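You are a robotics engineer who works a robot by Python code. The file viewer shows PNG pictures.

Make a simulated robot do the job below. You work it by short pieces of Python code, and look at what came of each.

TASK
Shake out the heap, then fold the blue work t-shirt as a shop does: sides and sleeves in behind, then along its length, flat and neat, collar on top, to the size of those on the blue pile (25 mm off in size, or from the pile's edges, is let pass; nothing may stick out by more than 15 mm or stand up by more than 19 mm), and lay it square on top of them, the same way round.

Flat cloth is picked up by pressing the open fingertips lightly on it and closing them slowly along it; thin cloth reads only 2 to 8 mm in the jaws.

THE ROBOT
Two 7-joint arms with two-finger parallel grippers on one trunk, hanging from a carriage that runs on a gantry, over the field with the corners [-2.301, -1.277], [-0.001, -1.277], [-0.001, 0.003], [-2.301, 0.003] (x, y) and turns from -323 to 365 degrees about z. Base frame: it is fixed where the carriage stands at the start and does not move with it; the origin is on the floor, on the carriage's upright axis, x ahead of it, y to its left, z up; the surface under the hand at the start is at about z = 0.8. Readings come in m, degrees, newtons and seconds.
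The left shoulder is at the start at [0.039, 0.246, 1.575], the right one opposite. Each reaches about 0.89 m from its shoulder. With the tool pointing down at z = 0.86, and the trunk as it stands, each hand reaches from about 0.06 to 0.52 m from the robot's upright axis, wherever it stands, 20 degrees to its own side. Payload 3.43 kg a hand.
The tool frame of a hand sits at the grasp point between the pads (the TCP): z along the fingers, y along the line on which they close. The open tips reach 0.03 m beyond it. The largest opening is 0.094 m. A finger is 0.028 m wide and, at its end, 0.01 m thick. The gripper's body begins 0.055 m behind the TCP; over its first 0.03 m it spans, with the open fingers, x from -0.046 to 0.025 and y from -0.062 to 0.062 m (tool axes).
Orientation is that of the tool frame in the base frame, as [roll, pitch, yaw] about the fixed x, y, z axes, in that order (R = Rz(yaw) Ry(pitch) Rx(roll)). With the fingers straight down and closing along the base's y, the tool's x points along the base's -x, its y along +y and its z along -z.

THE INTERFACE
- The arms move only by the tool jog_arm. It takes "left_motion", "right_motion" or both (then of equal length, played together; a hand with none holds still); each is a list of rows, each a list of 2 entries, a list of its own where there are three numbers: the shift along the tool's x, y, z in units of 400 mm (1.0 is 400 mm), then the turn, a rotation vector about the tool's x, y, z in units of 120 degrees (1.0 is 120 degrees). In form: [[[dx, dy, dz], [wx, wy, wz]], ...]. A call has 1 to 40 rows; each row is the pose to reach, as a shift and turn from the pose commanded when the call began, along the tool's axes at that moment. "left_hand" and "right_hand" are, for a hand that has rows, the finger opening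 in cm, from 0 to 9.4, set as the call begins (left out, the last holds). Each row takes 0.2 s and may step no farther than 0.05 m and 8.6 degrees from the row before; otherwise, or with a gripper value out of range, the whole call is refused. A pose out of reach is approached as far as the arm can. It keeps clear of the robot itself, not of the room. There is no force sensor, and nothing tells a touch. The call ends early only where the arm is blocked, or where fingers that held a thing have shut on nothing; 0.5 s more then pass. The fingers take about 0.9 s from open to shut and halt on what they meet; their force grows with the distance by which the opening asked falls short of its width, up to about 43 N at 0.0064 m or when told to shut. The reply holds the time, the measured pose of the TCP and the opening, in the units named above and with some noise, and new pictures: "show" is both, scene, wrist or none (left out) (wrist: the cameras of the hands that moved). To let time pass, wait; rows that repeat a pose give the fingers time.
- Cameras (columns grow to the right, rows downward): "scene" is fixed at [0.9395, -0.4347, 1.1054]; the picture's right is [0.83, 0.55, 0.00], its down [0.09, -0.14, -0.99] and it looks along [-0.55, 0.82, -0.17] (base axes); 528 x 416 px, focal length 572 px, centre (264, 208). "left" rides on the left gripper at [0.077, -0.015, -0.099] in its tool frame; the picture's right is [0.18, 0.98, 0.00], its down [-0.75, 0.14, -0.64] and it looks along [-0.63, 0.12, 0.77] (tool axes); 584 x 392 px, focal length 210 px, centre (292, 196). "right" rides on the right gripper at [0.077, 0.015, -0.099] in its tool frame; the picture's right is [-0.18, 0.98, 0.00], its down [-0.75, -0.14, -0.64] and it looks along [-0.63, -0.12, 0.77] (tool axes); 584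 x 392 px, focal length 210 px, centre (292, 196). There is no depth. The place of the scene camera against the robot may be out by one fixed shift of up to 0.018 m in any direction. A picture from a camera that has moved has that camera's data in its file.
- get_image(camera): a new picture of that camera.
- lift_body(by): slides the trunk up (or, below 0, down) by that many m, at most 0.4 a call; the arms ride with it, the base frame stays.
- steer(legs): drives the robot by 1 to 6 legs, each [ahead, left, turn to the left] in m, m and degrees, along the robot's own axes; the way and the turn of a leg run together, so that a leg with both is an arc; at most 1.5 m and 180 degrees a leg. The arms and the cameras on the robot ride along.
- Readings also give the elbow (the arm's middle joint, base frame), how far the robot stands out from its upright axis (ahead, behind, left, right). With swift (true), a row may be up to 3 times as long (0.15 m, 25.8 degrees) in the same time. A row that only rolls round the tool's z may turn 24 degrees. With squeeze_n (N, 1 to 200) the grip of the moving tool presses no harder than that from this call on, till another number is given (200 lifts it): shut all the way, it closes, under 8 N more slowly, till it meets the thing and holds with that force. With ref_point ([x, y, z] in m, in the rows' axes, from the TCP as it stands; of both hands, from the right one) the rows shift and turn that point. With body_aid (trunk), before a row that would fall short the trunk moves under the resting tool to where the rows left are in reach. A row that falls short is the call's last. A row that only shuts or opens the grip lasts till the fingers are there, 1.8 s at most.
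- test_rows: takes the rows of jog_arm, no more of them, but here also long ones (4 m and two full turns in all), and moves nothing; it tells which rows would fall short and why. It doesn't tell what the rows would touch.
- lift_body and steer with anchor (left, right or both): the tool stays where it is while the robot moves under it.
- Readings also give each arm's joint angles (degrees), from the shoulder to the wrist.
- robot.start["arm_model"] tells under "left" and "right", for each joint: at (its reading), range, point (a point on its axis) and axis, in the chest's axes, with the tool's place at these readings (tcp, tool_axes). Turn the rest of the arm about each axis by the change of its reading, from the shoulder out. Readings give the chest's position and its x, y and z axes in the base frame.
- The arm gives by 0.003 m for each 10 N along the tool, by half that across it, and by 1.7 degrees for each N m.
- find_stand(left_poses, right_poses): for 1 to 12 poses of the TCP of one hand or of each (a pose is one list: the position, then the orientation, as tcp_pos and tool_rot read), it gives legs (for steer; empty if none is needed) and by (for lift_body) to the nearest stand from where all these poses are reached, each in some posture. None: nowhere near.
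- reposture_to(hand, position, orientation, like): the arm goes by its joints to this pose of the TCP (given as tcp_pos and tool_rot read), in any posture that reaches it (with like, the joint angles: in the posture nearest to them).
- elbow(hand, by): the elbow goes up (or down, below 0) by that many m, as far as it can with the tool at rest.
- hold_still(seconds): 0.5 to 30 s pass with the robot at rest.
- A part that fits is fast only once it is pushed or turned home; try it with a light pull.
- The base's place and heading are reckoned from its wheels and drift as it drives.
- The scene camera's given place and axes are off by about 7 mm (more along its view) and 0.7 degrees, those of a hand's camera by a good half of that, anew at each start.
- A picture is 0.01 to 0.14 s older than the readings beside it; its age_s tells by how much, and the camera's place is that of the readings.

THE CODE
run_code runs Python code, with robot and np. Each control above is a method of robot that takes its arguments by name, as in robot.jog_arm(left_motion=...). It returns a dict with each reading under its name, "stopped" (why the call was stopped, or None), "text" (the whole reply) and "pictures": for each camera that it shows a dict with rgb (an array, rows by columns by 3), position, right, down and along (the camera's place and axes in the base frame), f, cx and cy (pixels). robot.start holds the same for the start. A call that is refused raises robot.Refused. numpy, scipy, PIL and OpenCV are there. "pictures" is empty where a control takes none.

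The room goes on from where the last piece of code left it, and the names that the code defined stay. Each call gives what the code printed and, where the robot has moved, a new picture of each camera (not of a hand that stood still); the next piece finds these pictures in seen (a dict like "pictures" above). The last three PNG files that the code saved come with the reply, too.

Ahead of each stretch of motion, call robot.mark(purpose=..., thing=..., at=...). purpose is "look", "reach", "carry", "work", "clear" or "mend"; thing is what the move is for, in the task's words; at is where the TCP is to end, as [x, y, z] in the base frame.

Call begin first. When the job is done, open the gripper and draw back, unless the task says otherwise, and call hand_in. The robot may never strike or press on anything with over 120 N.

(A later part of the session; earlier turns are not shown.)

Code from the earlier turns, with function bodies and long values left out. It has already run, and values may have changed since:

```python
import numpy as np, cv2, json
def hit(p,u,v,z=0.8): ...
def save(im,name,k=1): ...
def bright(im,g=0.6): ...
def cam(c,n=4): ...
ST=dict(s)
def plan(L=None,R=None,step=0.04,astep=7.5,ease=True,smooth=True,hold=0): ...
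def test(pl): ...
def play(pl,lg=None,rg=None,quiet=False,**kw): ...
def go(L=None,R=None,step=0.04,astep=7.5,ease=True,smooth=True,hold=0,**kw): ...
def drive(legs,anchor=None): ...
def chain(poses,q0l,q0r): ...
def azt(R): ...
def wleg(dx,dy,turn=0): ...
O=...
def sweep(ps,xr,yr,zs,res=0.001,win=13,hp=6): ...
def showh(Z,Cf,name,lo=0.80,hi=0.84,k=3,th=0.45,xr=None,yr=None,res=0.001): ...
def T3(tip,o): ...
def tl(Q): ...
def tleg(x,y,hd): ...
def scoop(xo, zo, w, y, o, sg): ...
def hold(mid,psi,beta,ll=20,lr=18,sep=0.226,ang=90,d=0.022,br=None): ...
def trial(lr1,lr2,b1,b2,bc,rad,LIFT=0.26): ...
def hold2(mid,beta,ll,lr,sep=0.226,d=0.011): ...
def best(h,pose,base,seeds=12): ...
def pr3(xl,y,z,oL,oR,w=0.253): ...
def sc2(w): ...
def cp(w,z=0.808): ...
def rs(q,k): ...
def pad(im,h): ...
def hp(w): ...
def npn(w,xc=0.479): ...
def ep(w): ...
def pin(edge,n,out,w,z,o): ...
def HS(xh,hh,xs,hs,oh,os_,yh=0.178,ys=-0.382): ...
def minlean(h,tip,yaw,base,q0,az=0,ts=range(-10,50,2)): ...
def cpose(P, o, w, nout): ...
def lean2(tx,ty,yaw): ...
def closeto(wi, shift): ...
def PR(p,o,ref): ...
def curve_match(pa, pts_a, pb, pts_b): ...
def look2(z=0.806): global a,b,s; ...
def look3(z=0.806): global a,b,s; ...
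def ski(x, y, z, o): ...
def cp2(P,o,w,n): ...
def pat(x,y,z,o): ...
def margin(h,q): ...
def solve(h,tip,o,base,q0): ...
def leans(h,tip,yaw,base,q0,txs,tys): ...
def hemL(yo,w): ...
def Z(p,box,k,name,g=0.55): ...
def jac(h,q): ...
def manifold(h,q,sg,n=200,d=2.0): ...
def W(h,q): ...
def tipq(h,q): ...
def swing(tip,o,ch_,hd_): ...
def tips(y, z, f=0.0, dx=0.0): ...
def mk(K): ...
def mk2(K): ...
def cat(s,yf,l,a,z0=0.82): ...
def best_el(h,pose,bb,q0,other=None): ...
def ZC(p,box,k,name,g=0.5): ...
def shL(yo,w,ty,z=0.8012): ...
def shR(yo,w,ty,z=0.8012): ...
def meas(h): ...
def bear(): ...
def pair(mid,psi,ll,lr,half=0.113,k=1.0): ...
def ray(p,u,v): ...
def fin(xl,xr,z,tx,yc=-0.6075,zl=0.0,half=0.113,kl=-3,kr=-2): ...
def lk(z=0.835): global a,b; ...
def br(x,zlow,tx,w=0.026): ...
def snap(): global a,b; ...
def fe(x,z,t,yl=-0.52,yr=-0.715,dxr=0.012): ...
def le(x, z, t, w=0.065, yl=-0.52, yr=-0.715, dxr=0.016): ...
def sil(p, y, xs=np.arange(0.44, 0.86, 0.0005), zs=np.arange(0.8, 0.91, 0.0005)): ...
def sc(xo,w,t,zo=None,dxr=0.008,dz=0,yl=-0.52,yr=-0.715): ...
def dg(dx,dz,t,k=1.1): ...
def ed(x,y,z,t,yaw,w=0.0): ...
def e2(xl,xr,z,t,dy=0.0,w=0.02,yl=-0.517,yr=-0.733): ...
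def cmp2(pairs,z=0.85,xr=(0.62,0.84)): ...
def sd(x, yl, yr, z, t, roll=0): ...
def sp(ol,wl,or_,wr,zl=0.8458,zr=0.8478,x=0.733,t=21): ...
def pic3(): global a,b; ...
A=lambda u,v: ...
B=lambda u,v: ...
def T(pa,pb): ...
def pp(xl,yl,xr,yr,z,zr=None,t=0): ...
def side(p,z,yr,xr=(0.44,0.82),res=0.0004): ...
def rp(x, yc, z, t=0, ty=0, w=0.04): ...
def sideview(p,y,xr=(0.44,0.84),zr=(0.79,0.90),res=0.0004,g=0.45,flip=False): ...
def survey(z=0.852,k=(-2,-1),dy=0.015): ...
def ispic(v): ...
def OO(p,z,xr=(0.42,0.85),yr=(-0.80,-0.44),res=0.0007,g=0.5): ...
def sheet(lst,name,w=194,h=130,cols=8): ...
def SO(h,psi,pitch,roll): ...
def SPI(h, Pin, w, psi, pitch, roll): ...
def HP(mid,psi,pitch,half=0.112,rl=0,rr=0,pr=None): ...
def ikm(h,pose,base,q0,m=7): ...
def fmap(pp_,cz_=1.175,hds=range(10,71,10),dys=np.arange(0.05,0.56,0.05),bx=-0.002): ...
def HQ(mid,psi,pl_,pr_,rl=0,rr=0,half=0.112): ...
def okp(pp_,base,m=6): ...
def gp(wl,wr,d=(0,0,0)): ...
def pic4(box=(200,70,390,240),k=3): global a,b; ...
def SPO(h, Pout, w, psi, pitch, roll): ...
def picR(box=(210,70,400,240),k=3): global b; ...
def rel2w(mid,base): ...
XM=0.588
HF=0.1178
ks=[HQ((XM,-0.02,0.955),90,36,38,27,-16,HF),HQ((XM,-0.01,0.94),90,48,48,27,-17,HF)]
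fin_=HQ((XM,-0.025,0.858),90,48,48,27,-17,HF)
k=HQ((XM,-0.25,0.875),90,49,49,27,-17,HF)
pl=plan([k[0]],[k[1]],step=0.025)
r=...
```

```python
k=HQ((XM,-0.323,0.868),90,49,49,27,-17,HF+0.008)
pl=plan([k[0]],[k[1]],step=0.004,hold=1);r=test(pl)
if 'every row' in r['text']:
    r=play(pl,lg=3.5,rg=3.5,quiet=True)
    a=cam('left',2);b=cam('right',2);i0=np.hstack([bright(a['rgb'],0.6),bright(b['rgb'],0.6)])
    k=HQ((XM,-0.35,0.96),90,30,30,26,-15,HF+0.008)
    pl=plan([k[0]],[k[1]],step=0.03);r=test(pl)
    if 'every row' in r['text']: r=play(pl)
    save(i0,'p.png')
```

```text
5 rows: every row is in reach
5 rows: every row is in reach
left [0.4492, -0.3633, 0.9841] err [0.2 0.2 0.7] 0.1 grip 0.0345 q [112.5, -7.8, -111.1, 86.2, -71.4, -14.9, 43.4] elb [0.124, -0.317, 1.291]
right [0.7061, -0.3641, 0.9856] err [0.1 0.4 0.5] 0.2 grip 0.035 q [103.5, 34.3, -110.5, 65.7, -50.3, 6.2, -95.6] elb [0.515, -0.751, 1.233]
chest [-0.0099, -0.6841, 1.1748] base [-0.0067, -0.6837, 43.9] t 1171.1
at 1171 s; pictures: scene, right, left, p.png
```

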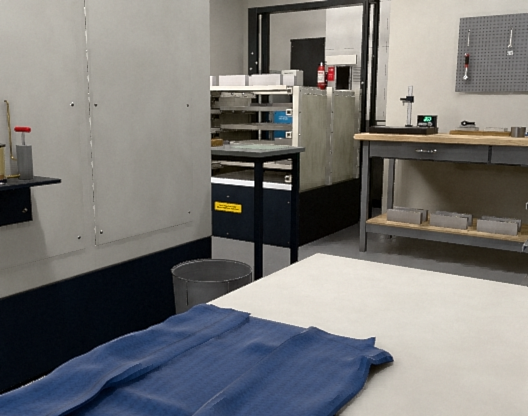

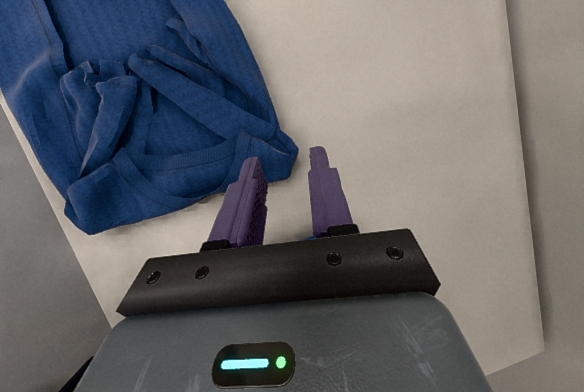

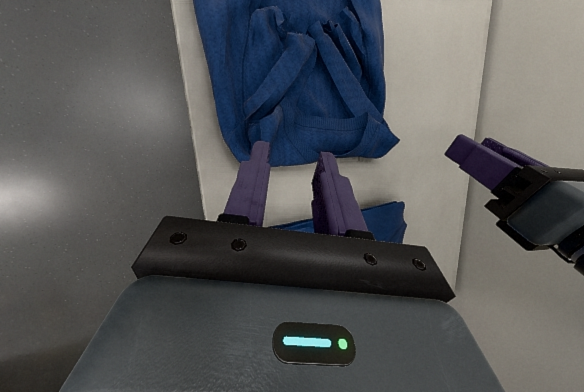

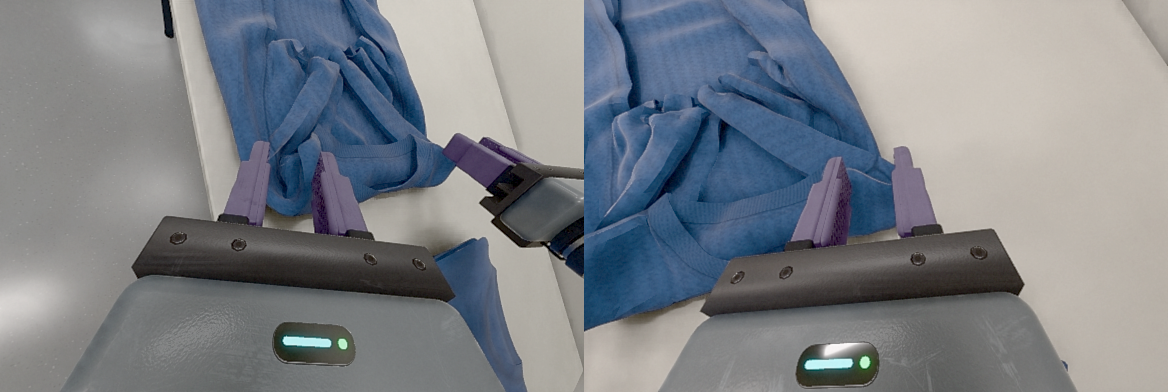

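```python
a=cam('left',6);b=cam('right',6);print(a['position'],b['position'])
O(a,'oa.png',xr=(0.40,0.80),yr=(-0.48,-0.05),res=0.0004,z=0.818,g=0.5)
O(b,'ob.png',xr=(0.40,0.80),yr=(-0.48,-0.05),res=0.0004,z=0.818,g=0.5)
Zc,Cc=sweep([a,b],(0.42,0.76),(-0.42,-0.10),np.arange(0.80,0.87,0.001),win=13)
showh(Zc,Cc,'h.png',lo=0.80,hi=0.86,k=3,th=0.45)
```

```text
[ 0.392 -0.337  1.096] [ 0.696 -0.344  1.112]
at 1171 s; pictures: oa.png, ob.png, h.png
```

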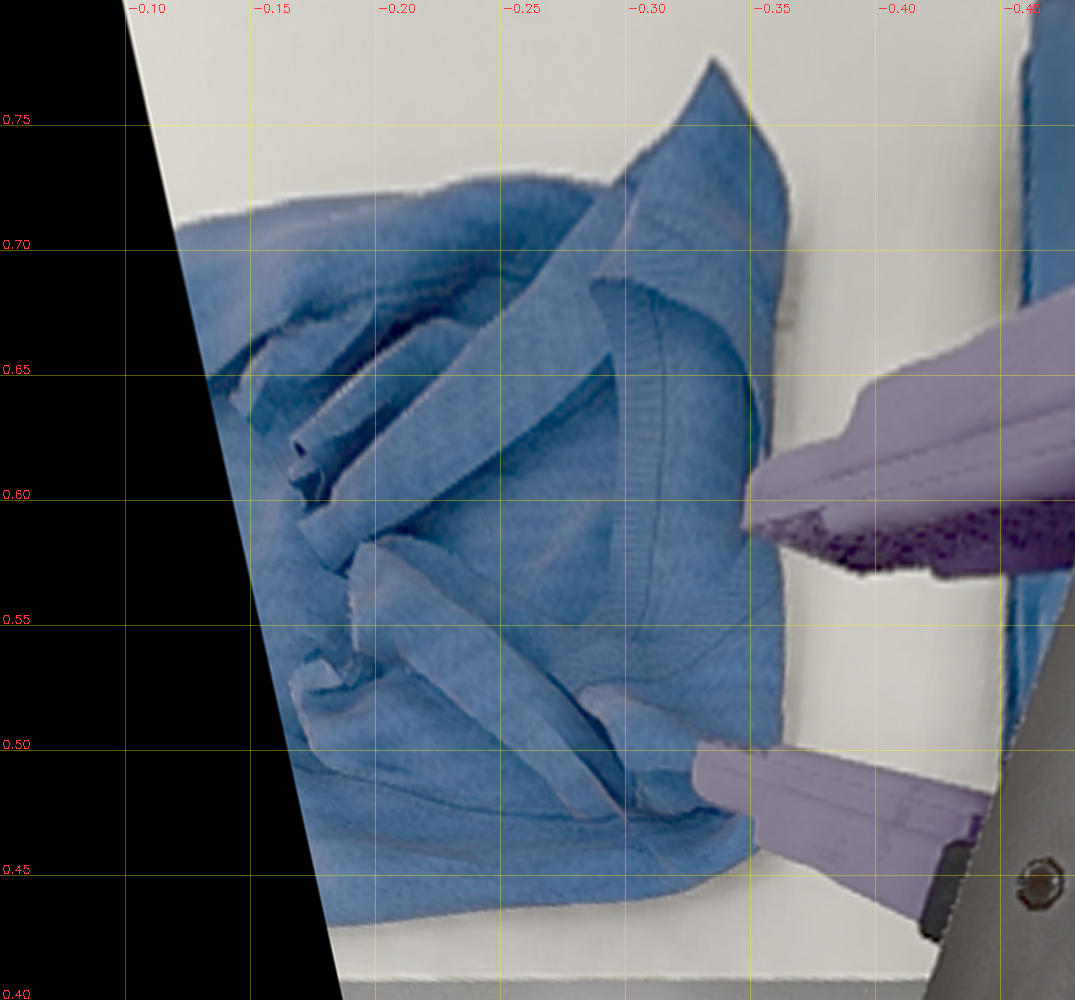

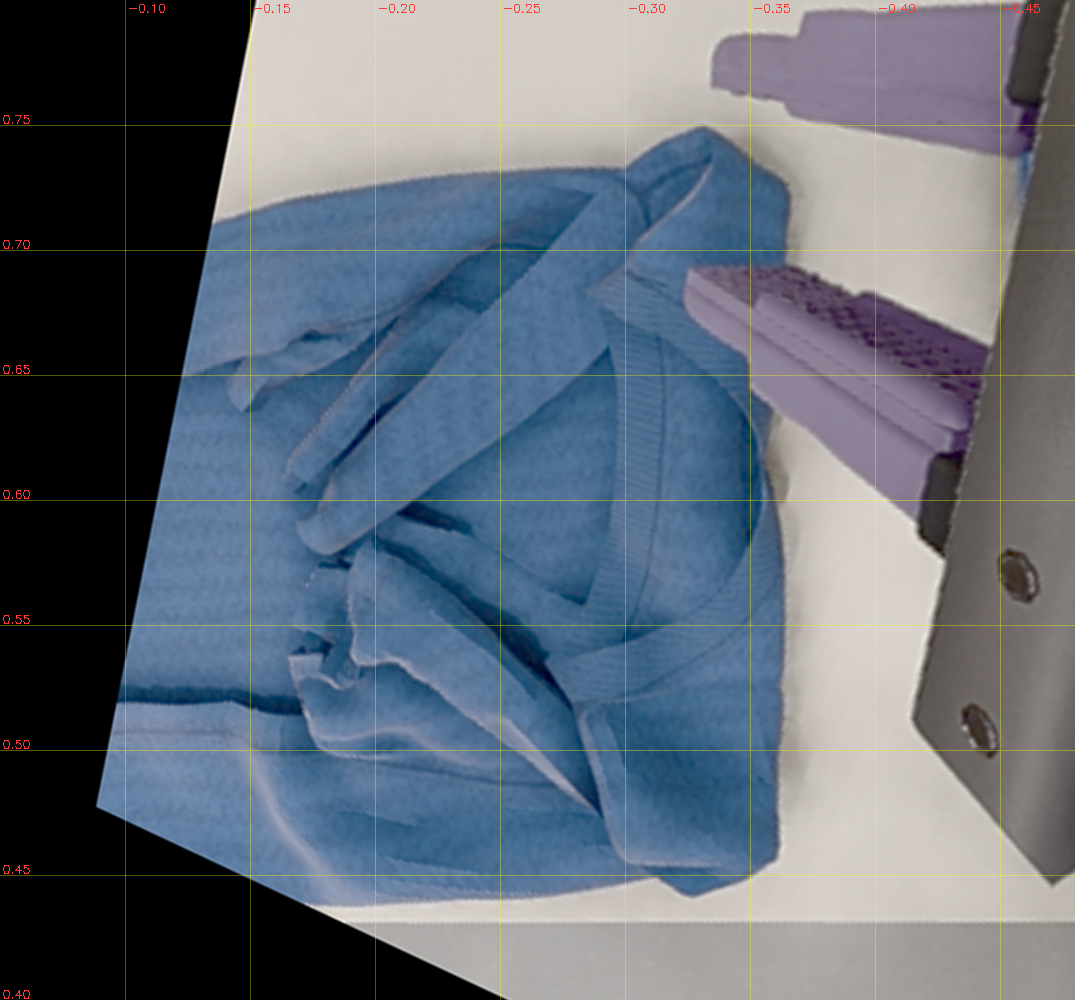

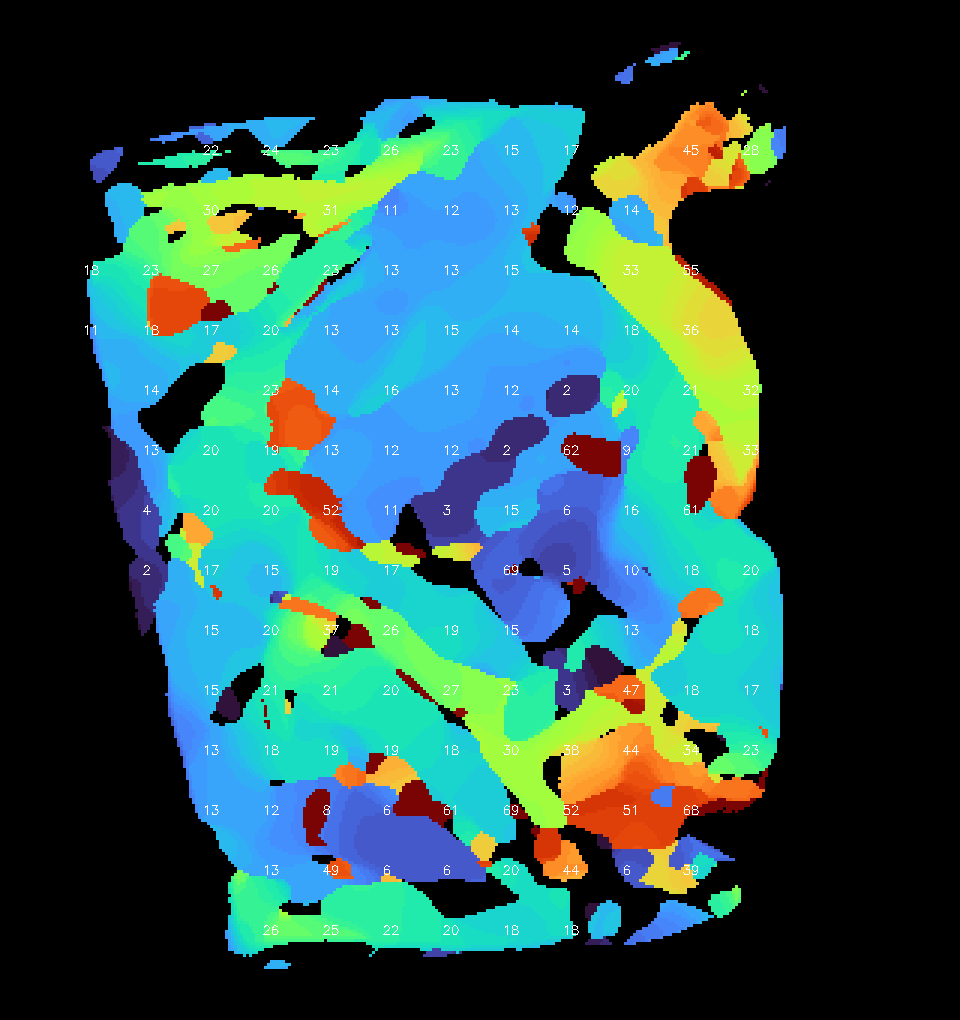

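```python
def H2(xl,xr,y,zl,zr,pl_,pr_,rl,rr,dyr=0): return T3((xl,y,zl),SO('left',90,pl_,rl)),T3((xr,y+dyr,zr),SO('right',90,pr_,rr))
sw=[H2(0.497,0.70,-0.268,0.87,0.87,8,14,14,-14),H2(0.497,0.70,-0.268,0.827,0.823,6,12,14,-14),H2(0.495,0.70,-0.35,0.826,0.826,3,6,14,-14),H2(0.49,0.695,-0.395,0.820,0.820,3,6,14,-14),H2(0.488,0.693,-0.43,0.812,0.812,3,6,14,-14)]
for bb in((-0.0067,-0.6837,43.9,1.175),(-0.005,-0.62,40,1.175),(-0.005,-0.58,35,1.175),(-0.005,-0.54,30,1.175),(-0.005,-0.5,25,1.175)):
    print(bb,[okp(k,bb) for k in sw])
r=test(plan([k[0] for k in sw],[k[1] for k in sw]))
```

```text
(-0.0067, -0.6837, 43.9, 1.175) ['r', 'r', 'r', '8', '9']
(-0.005, -0.62, 40, 1.175) ['r', 'r', '8', '9', '9']
(-0.005, -0.58, 35, 1.175) ['7', 'r', '8', '9', '9']
(-0.005, -0.54, 30, 1.175) ['7', 'r', '7', '9', '9']
(-0.005, -0.5, 25, 1.175) ['6', '6', '7', '8', '8']
10 rows: right hand would fall short: row 4, 5, 6 (row 4: joint 3 at its end (1 is at the shoulder); short by 0.01 m and 2.0 degrees; another posture of the arm reaches the last pose; with body_aid the robot looks for a place from which the rows are in reach)
at 1171 s; pictures: scene
```

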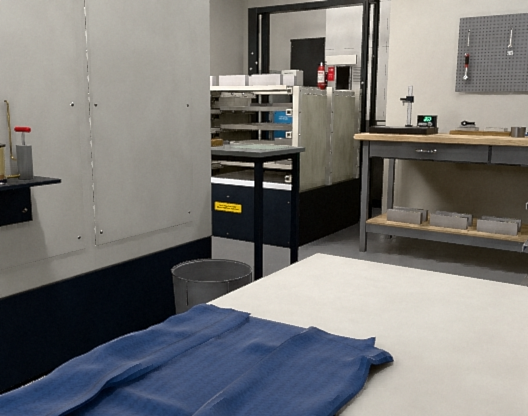

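```python
robot.mark(purpose='mend',thing='blue work t-shirt (unroll the collar end)',at=list(sw[-1][0][0]))
r=drive([tleg(-0.008,-0.505,27)]);print(r.get('stopped'))
pl=plan([sw[0][0]],[sw[0][1]],step=0.035);r=test(pl);r2_=test(plan([k[0] for k in sw],[k[1] for k in sw]))
if 'every row' in r['text'] and 'every row' in r2_['text']:
    r=play(pl,lg=1.5,rg=1.5);bear()
    a=cam('left',3);b=cam('right',3)
    save(np.hstack([bright(a['rgb'],0.5),bright(b['rgb'],0.5)]),'p.png')
```

```text
left [0.5224, -0.3314, 0.9837] err [0. 0. 0.] 0.0 grip 0.0345 q [112.5, -7.8, -111.1, 86.2, -71.3, -14.9, 43.4] elb [0.224, -0.1929, 1.291]
right [0.7678, -0.4069, 0.9856] err [0. 0. 0.] 0.0 grip 0.035 q [103.5, 34.3, -110.5, 65.7, -50.3, 6.2, -95.6] elb [0.473, -0.722, 1.233]
chest [-0.0101, -0.5054, 1.1748] base [-0.0101, -0.5072, 27.0] t 1173.1
None
7 rows: every row is in reach
12 rows: every row is in reach
left [0.4895, -0.2716, 0.899] err [-0.2  0.5  0.2] 0.2 grip 0.0145 q [100.4, 3.0, -108.5, 80.7, -71.1, -2.5, 49.9] elb [0.218, -0.125, 1.227]
right [0.6927, -0.2747, 0.8983] err [-0.   0.3  0.1] 0.4 grip 0.015 q [96.3, 5.0, -119.0, 41.9, -56.1, 16.6, -105.4] elb [0.441, -0.553, 1.197]
chest [-0.0101, -0.5052, 1.1748] base [-0.0101, -0.5069, 27.0] t 1174.9
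left rot err [-0.2   0.1  -0.09] tips [array([ 0.49 , -0.267,  0.868]), array([ 0.504, -0.268,  0.872])]
right rot err [-0.1  0.  -0.4] tips [array([ 0.693, -0.267,  0.868]), array([ 0.707, -0.268,  0.872])]
at 1175 s; pictures: scene, right, left, p.png
```

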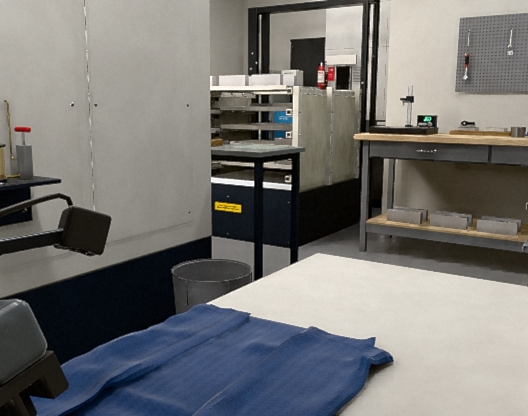

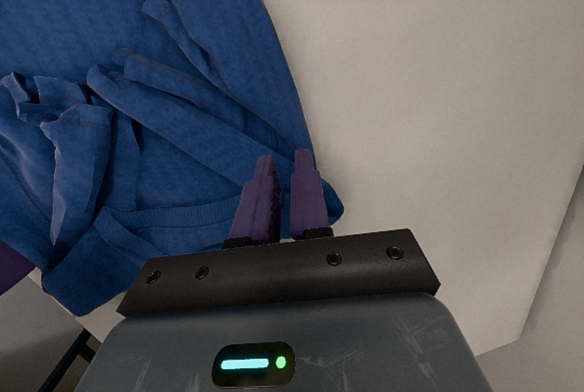

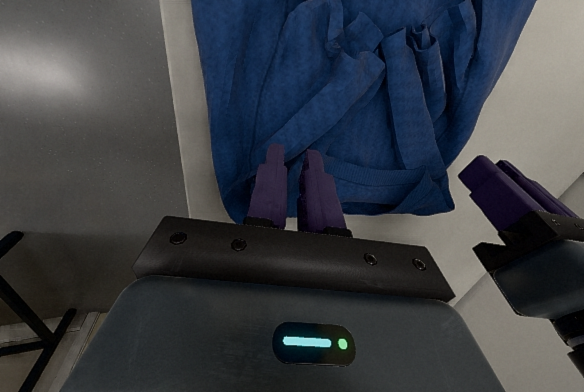

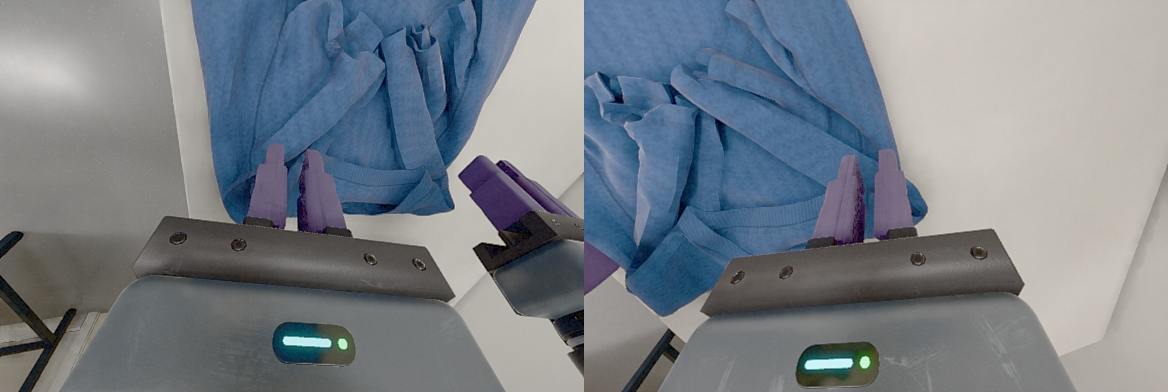

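```python
r=go([sw[1][0]],[sw[1][1]],step=0.02,quiet=True)
r=go([k[0] for k in sw[2:4]],[k[1] for k in sw[2:4]],step=0.018)
a=cam('left',3);b=cam('right',3)
save(np.hstack([bright(a['rgb'],0.5),bright(b['rgb'],0.5)]),'p.png')
```

```text
left [0.4823, -0.3968, 0.8499] err [-0.4 -0.3  0.8] 0.3 grip 0.0145 q [94.1, -10.5, -108.0, 74.9, -68.4, -5.0, 58.7] elb [0.246, -0.199, 1.189]
right [0.6873, -0.3976, 0.8488] err [-0.4  0.4 -0.1] 0.2 grip 0.015 q [97.4, 22.2, -120.9, 65.0, -56.8, 6.3, -105.5] elb [0.472, -0.65, 1.201]
chest [-0.01, -0.5048, 1.1752] base [-0.01, -0.5069, 27.0] t 1179.1
at 1179 s; pictures: scene, right, left, p.png
```

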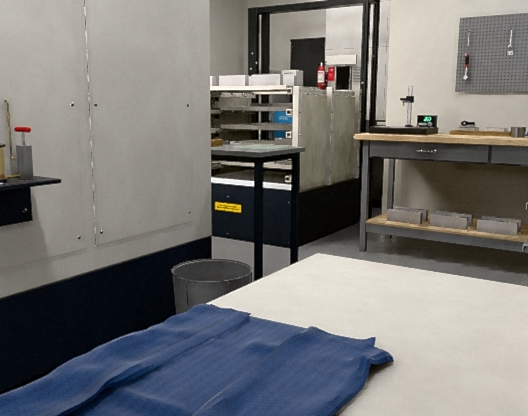

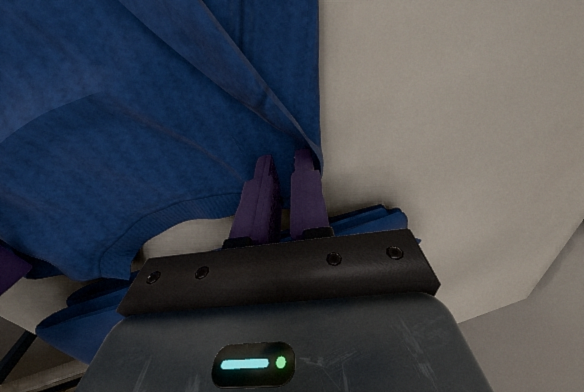

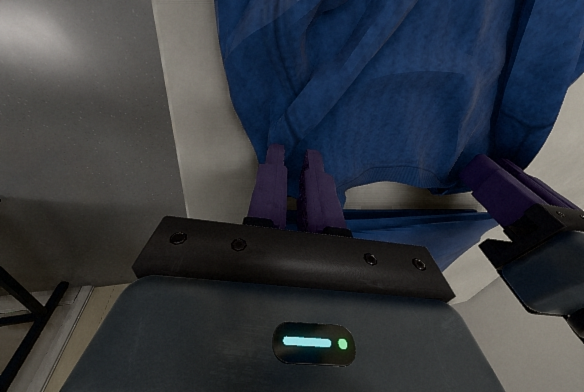

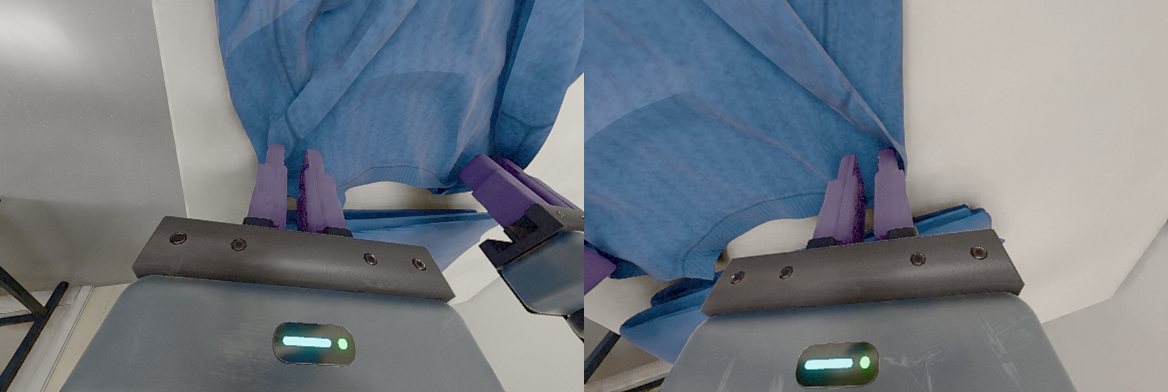

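```python
k=H2(0.488,0.693,-0.408,0.8115,0.8115,3,6,14,-14)
r=go([k[0]],[k[1]],step=0.012,quiet=True)
k1=H2(0.488,0.693,-0.40,0.86,0.86,3,6,14,-14);k2=H2(0.48,0.69,-0.27,1.0,1.0,8,14,16,-14)
pl=plan([k1[0],k2[0]],[k1[1],k2[1]]);r=test(pl)
if 'every row' in r['text']:
    r=play(pl,lg=5,rg=5)
    a=cam('left',6);b=cam('right',6);s=cam('scene',4);print(a['position'],b['position']);a3,b3=a,b
    O(a,'oa.png',xr=(0.40,0.80),yr=(-0.48,-0.05),res=0.0004,z=0.812,g=0.5)
    O(b,'ob.png',xr=(0.40,0.80),yr=(-0.48,-0.05),res=0.0004,z=0.812,g=0.5)
    O(s,'os.png',xr=(0.40,0.80),yr=(-0.15,0.30),res=0.0006,z=0.808,g=0.5)
```

```text
8 rows: every row is in reach
left [0.4709, -0.2737, 1.0292] err [-0.8  0.3  0.6] 0.4 grip 0.0495 q [119.4, 5.6, -109.5, 89.9, -71.2, 11.8, 56.2] elb [0.18, -0.127, 1.333]
right [0.6815, -0.2772, 1.0281] err [-1.2 -0.2 -0.1] 0.2 grip 0.0499 q [108.6, 6.6, -115.7, 46.3, -66.3, 21.5, -106.0] elb [0.433, -0.567, 1.271]
chest [-0.0101, -0.505, 1.1751] base [-0.01, -0.5069, 27.0] t 1182.5
[ 0.43  -0.208  1.131] [ 0.674 -0.223  1.144]
at 1182 s; pictures: scene, right, left, oa.png, ob.png, os.png
```

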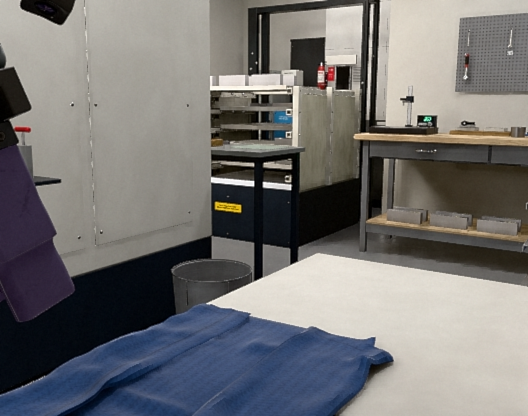

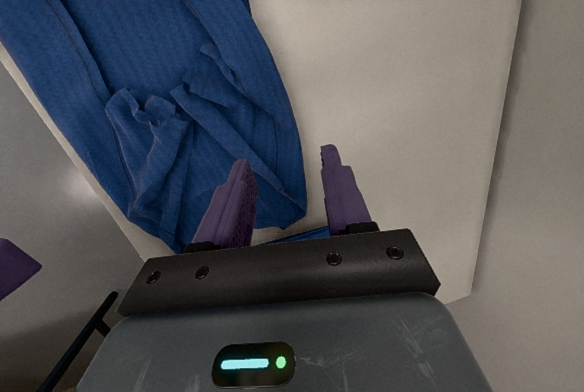

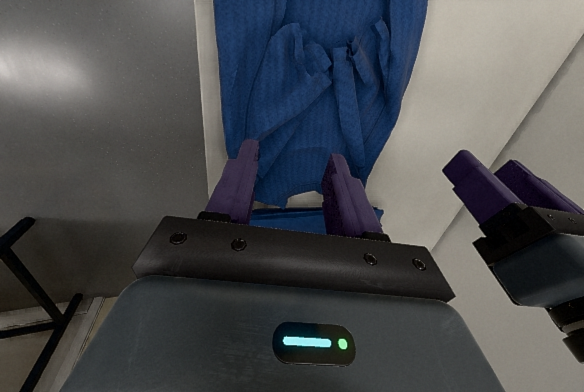

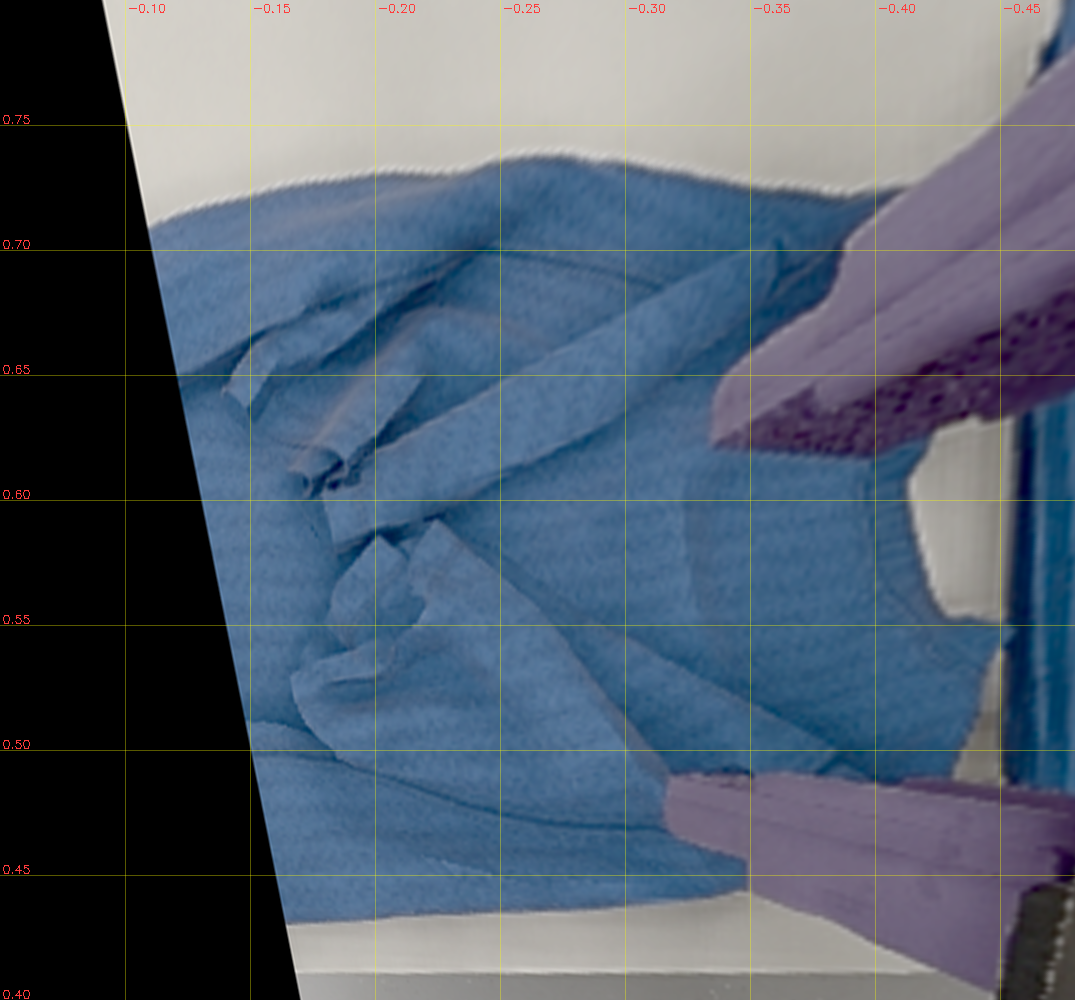

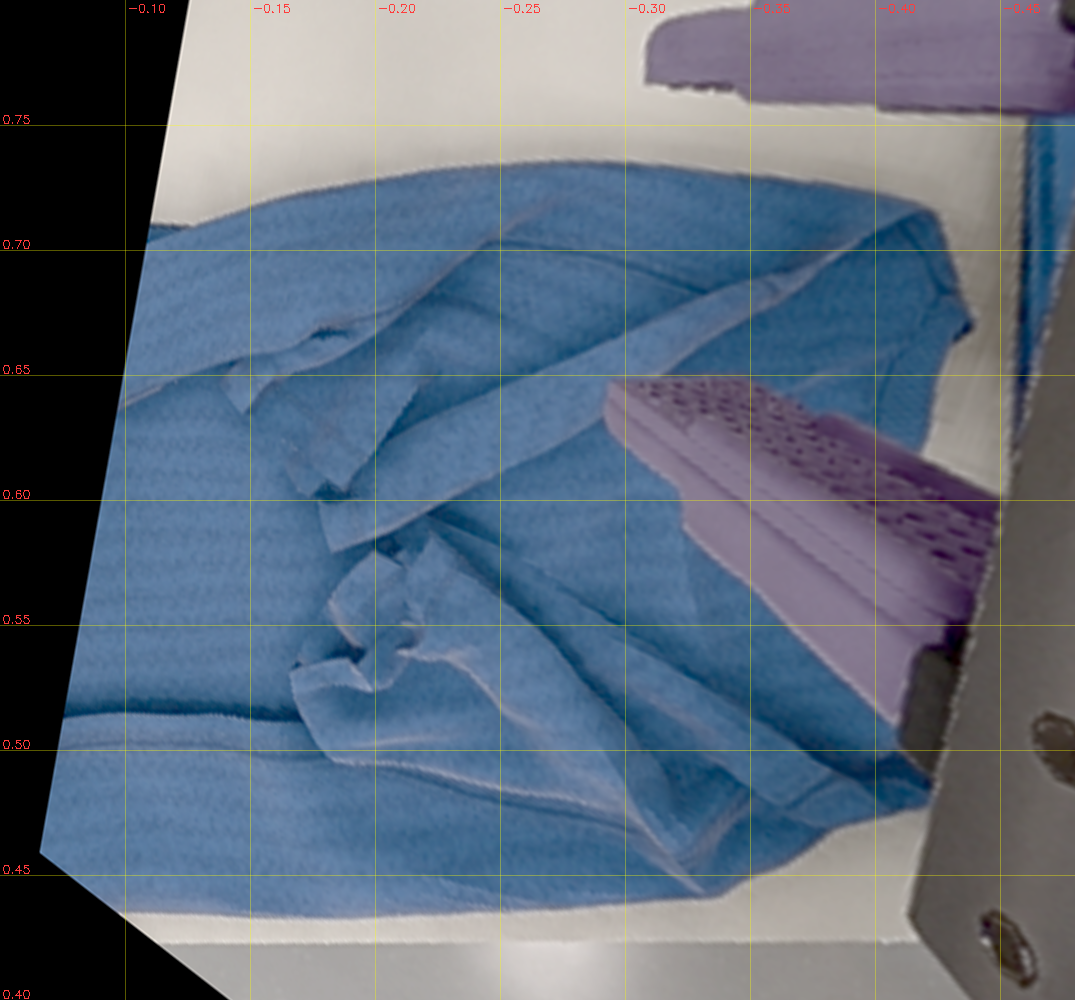

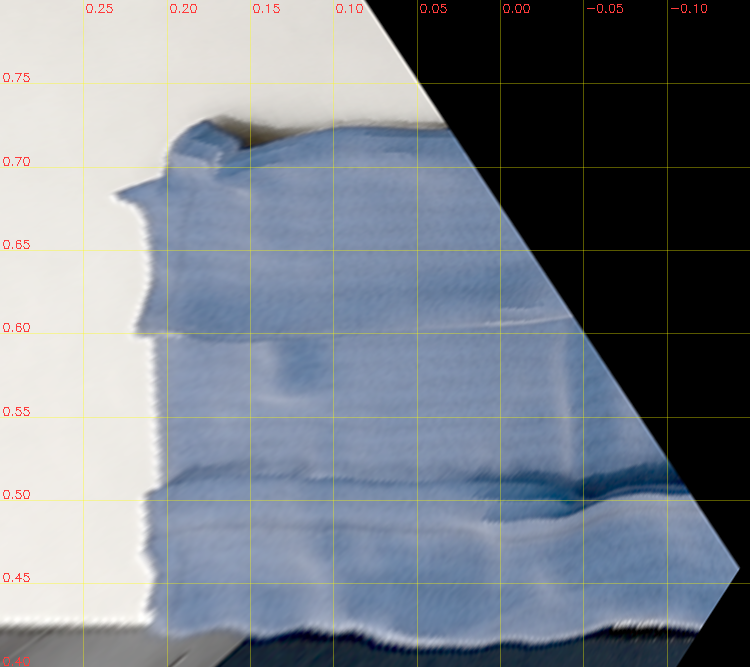

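```python
ZC(a,(235,5,405,165),6,'za.png');ZC(b,(85,30,285,250),5,'zb.png')
Zc,Cc=sweep([a,b],(0.42,0.76),(-0.46,-0.10),np.arange(0.798,0.85,0.001),win=11)
showh(Zc,Cc,'h.png',lo=0.80,hi=0.84,k=3,th=0.45)
```

```text
at 1182 s; pictures: za.png, zb.png, h.png
```

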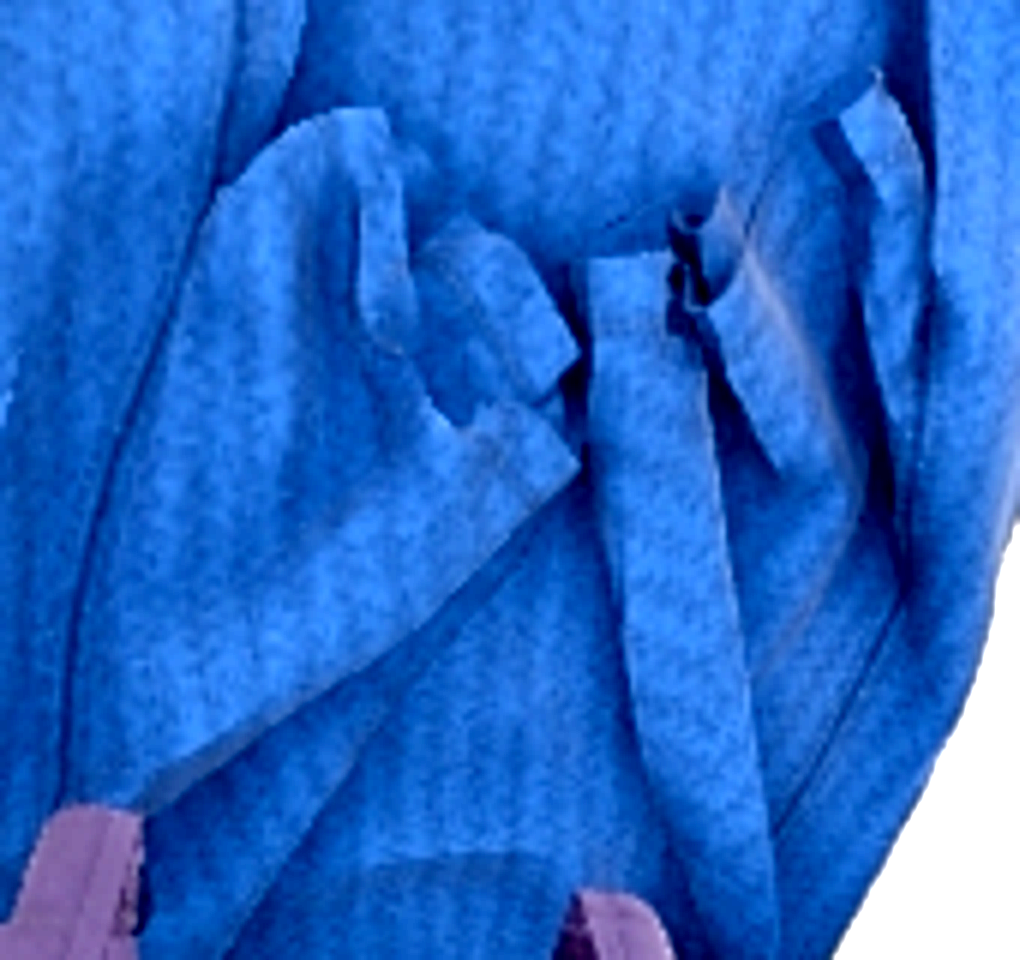

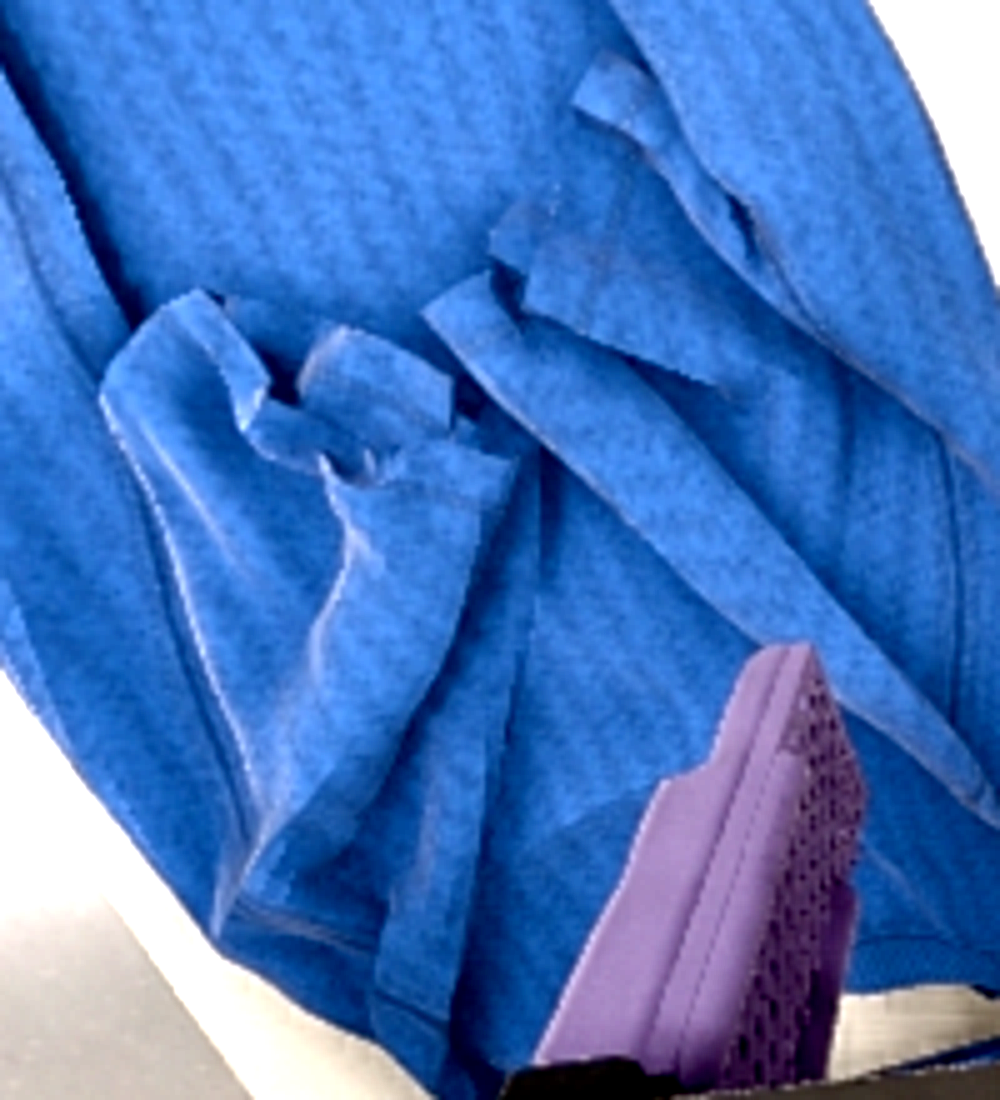

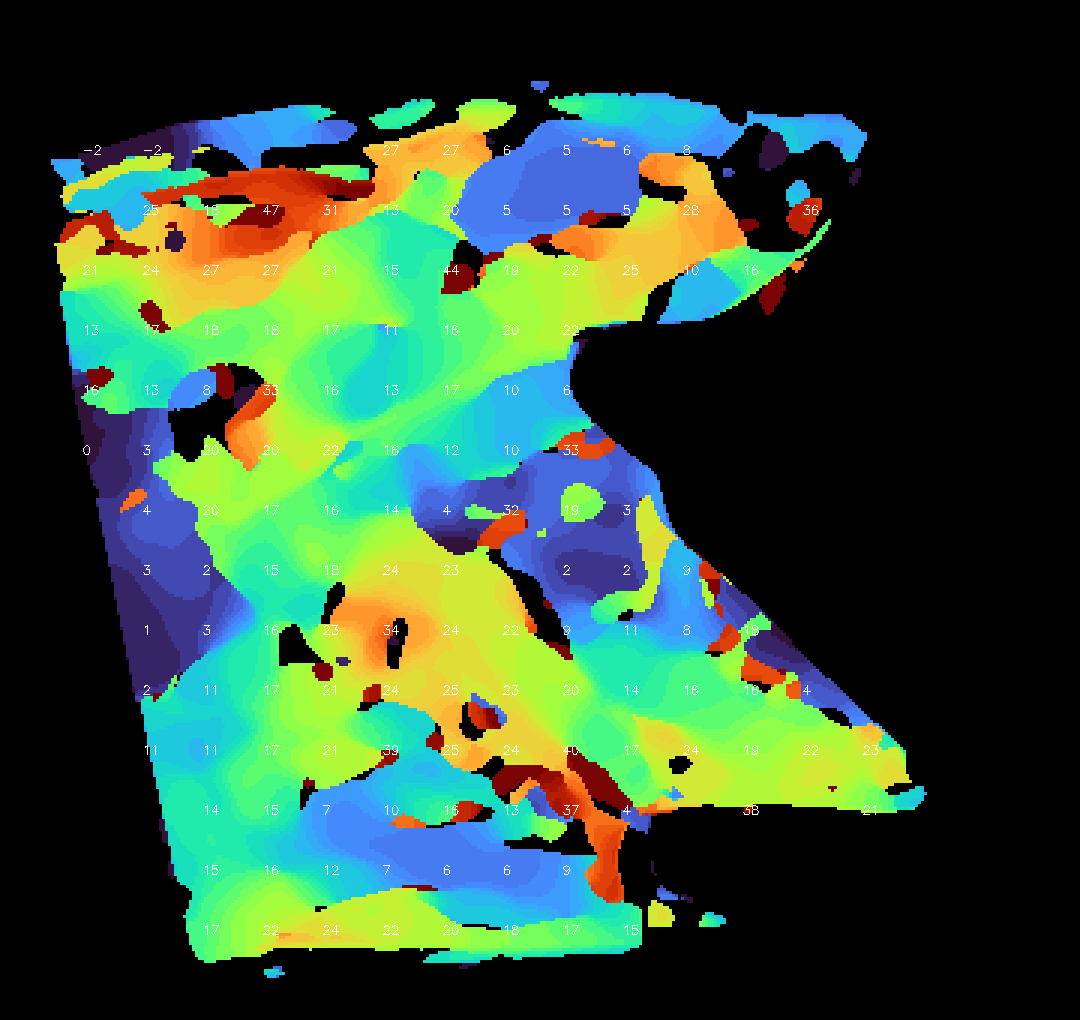

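```python
A=lambda u,v:(235+u/6,5+v/6);B=lambda u,v:(85+u/5,30+v/5)
for nm,pa,pb in(('far end1',(585,258),(422,313)),('far end2',(670,252),(490,272)),('near ridge tip',(580,465),(518,462)),('near cuff bottom',(385,108),(200,290)),('far cuff bottom',(838,118),(573,104)),('near mid',(580,355),(452,378))):
    print(nm,T(pa,pb))
for pb in((560,460),(640,400),(700,600),(740,490),(540,460),(535,620),(500,760)): print(pb,hit(b,*B(*pb),0.818).round(3),hit(b,*B(*pb),0.81).round(3))
def W(p,psi,tx=0,ty=0): return T3(np.array(p,float),lean2(tx,ty,psi+180))
base=(-0.01,-0.5069,27,1.175)
Lw=W((0.43,-0.27,0.93),90,22,0)
seq=[(W((0.45,-0.25,0.98),90,20,0),W((0.611,-0.218,0.811),-58,0,3)),(W((0.583,-0.228,0.808),60,12,0),W((0.73,-0.27,0.93),-45,14,10)),(Lw,W((0.62,-0.28,0.90),-40,-5,8)),(Lw,W((0.53,-0.285,0.818),-33,-22,10)),(W((0.665,-0.285,0.822),35,22,-5),W((0.70,-0.50,0.98),-60,12,10))]
chain([(*k,base) for k in seq],ST['left_joint angles'],np.array(ST['right_joint angles'])+[0,0,0,0,0,0,150])
```

```text
far end1 (array([ 0.58 , -0.183,  0.815]), [array([ 0. , -0.1]), array([0.1, 0.1])])
far end2 (array([ 0.601, -0.179,  0.816]), [array([ 0.1, -0.4]), array([0.2, 0.4])])
near ridge tip (array([ 0.589, -0.223,  0.818]), [array([ 0.1, -0.2]), array([0.1, 0.2])])
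near cuff bottom (array([ 0.531, -0.166,  0.811]), [array([-0. ,  0.1]), array([-0.1, -0.1])])
far cuff bottom (array([ 0.635, -0.148,  0.815]), [array([ 0.2, -0.5]), array([0.2, 0.5])])
near mid (array([ 0.582, -0.201,  0.82 ]), [array([ 0.3, -0.9]), array([0.3, 0.9])])
(560, 460) [ 0.599 -0.225  0.818] [ 0.597 -0.225  0.81 ]
(640, 400) [ 0.626 -0.216  0.818] [ 0.624 -0.216  0.81 ]
(700, 600) [ 0.621 -0.271  0.818] [ 0.62  -0.273  0.81 ]
(740, 490) [ 0.643 -0.245  0.818] [ 0.642 -0.245  0.81 ]
(540, 460) [ 0.594 -0.224  0.818] [ 0.592 -0.224  0.81 ]
(535, 620) [ 0.575 -0.264  0.818] [ 0.573 -0.265  0.81 ]
(500, 760) [ 0.548 -0.301  0.818] [ 0.545 -0.303  0.81 ]
L [ 116.   19. -108.  103.  -64.    5.   59.] 0 0 [ 0.14 -0.06  1.31] | R [  89.  -16. -144.   22.  -54.   47.   52.] 8 3 [ 0.37 -0.46  1.15] | clr 0.0
L [  97.  -10. -133.   49.  -48.   26.   13.] 0 0 [ 0.24 -0.19  1.19] | R [  98.   -8. -144.   20.  -53.   45.   31.] 1 0 [ 0.4 -0.5  1.2] | clr 0.054
L [ 117.   17. -117.  111.  -55.   -2.   66.] 0 0 [ 0.15 -0.07  1.32] | R [ 103.   -1. -132.   42.  -60.   47.   28.] 0 0 [ 0.42 -0.53  1.23] | clr 0.124
L [ 117.   17. -117.  111.  -55.   -2.   66.] 0 0 [ 0.15 -0.07  1.32] | R [  95.    4. -127.   50.  -57.   50.   25.] 0 0 [ 0.44 -0.55  1.19] | clr 0.072
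L [  92.  -20. -143.   31.  -32.   32.   -2.] 3 1 [ 0.25 -0.25  1.16] | R [ 121.   39. -128.   81.  -62.   19.   40.] 0 0 [ 0.45 -0.77  1.3 ] | clr 0.17
at 1182 s; pictures: none, as the robot has not moved
```

```python
QL0=np.array([110,10,-118,85,-60,5,40.]);QR0=np.array([105,15,-122,65,-58,25,30.])
Rw=W((0.70,-0.48,0.98),-60,12,0)
seq=[(W((0.45,-0.18,0.98),90,15,0),W((0.613,-0.220,0.81),-58,4,3)),(W((0.583,-0.228,0.808),60,10,-8),W((0.73,-0.29,0.93),-45,20,15)),(Lw,W((0.62,-0.28,0.90),-40,-5,12)),(Lw,W((0.53,-0.285,0.818),-33,-20,15)),(W((0.665,-0.285,0.822),35,22,-10),Rw)]
for by_ in(-0.24,-0.29,-0.34,-0.39):
    for hd_ in(0,10,20):
        print(by_,hd_,[okp(k,(-0.005,by_,hd_,1.175)) for k in seq])
```

```text
-0.24 0 ['3', '8', '9', '7', '15']
-0.24 10 ['5', '8', '13', '7', 'l']
-0.24 20 ['6', 'l', '13', '7', 'l']
-0.29 0 ['r', '8', '9', '7', '15']
-0.29 10 ['5', '8', '13', '7', '15']
-0.29 20 ['6', '8', '14', '7', 'l']
-0.34 0 ['r', '8', '8', '7', '15']
-0.34 10 ['4', '8', '13', '7', '15']
-0.34 20 ['5', '8', '14', '7', 'l']
-0.39 0 ['r', 'r', 'r', '7', '15']
-0.39 10 ['r', '8', '12', '7', '15']
-0.39 20 ['5', '8', '14', '7', '15']
at 1182 s; pictures: none, as the robot has not moved
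```

```python
robot.mark(purpose='mend',thing='blue work t-shirt (lay the sleeves flat)',at=[0.613,-0.22,0.84])
r=drive([tleg(-0.01,-0.31,10)]);print(r.get('stopped'))
kr0=W((0.66,-0.27,0.99),15,8,6);kr1=W((0.613,-0.222,0.87),-58,4,3)
kl0=W((0.48,-0.19,1.0),85,15,0);kl1=W((0.44,-0.15,0.98),80,15,0)
pl=plan([kl0,kl1],[kr0,kr1],step=0.04,astep=8.2);r=test(pl)
if 'every row' in r['text']:
    r=play(pl,lg=3.2,rg=3.4);bear()
    a=cam('left',4);b=cam('right',4)
    O(b,'ob.png',xr=(0.52,0.72),yr=(-0.30,-0.10),res=0.00025,z=0.815,g=0.5,grid=0.02)
    O(a,'oa.png',xr=(0.40,0.78),yr=(-0.40,0.0),res=0.0004,z=0.812,g=0.5)
```

```text
left [0.5167, -0.23, 1.0288] err [0. 0. 0.] 0.0 grip 0.0495 q [119.4, 5.5, -109.6, 90.2, -71.2, 11.3, 56.5] elb [0.282, -0.0051, 1.333]
right [0.7173, -0.2947, 1.0279] err [0. 0. 0.] 0.0 grip 0.0499 q [108.6, 6.7, -115.7, 46.5, -66.2, 21.4, -106.0] elb [0.395, -0.5, 1.271]
chest [-0.0107, -0.3106, 1.1751] base [-0.0118, -0.3103, 10.1] t 1184.5
None
17 rows: every row is in reach
left [0.4323, -0.1498, 1.0092] err [0.1 0.2 0.2] 0.2 grip 0.0334 q [121.5, 24.6, -110.3, 115.3, -69.0, 8.2, 70.1] elb [0.24, 0.101, 1.333]
right [0.6111, -0.2234, 0.8996] err [ 0.2  0.2 -0.3] 0.3 grip 0.0339 q [97.9, -2.1, -113.2, 49.2, -72.4, 18.9, 32.2] elb [0.396, -0.446, 1.209]
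chest [-0.0105, -0.3101, 1.1754] base [-0.0118, -0.31, 10.1] t 1188.4
left rot err [-0.08 -0.    0.17] tips [array([ 0.424, -0.147,  0.976]), array([ 0.456, -0.153,  0.985])]
right rot err [-0.14  0.   -0.22] tips [array([ 0.628, -0.213,  0.871]), array([ 0.599, -0.231,  0.868])]
at 1188 s; pictures: scene, right, left, ob.png, oa.png
```

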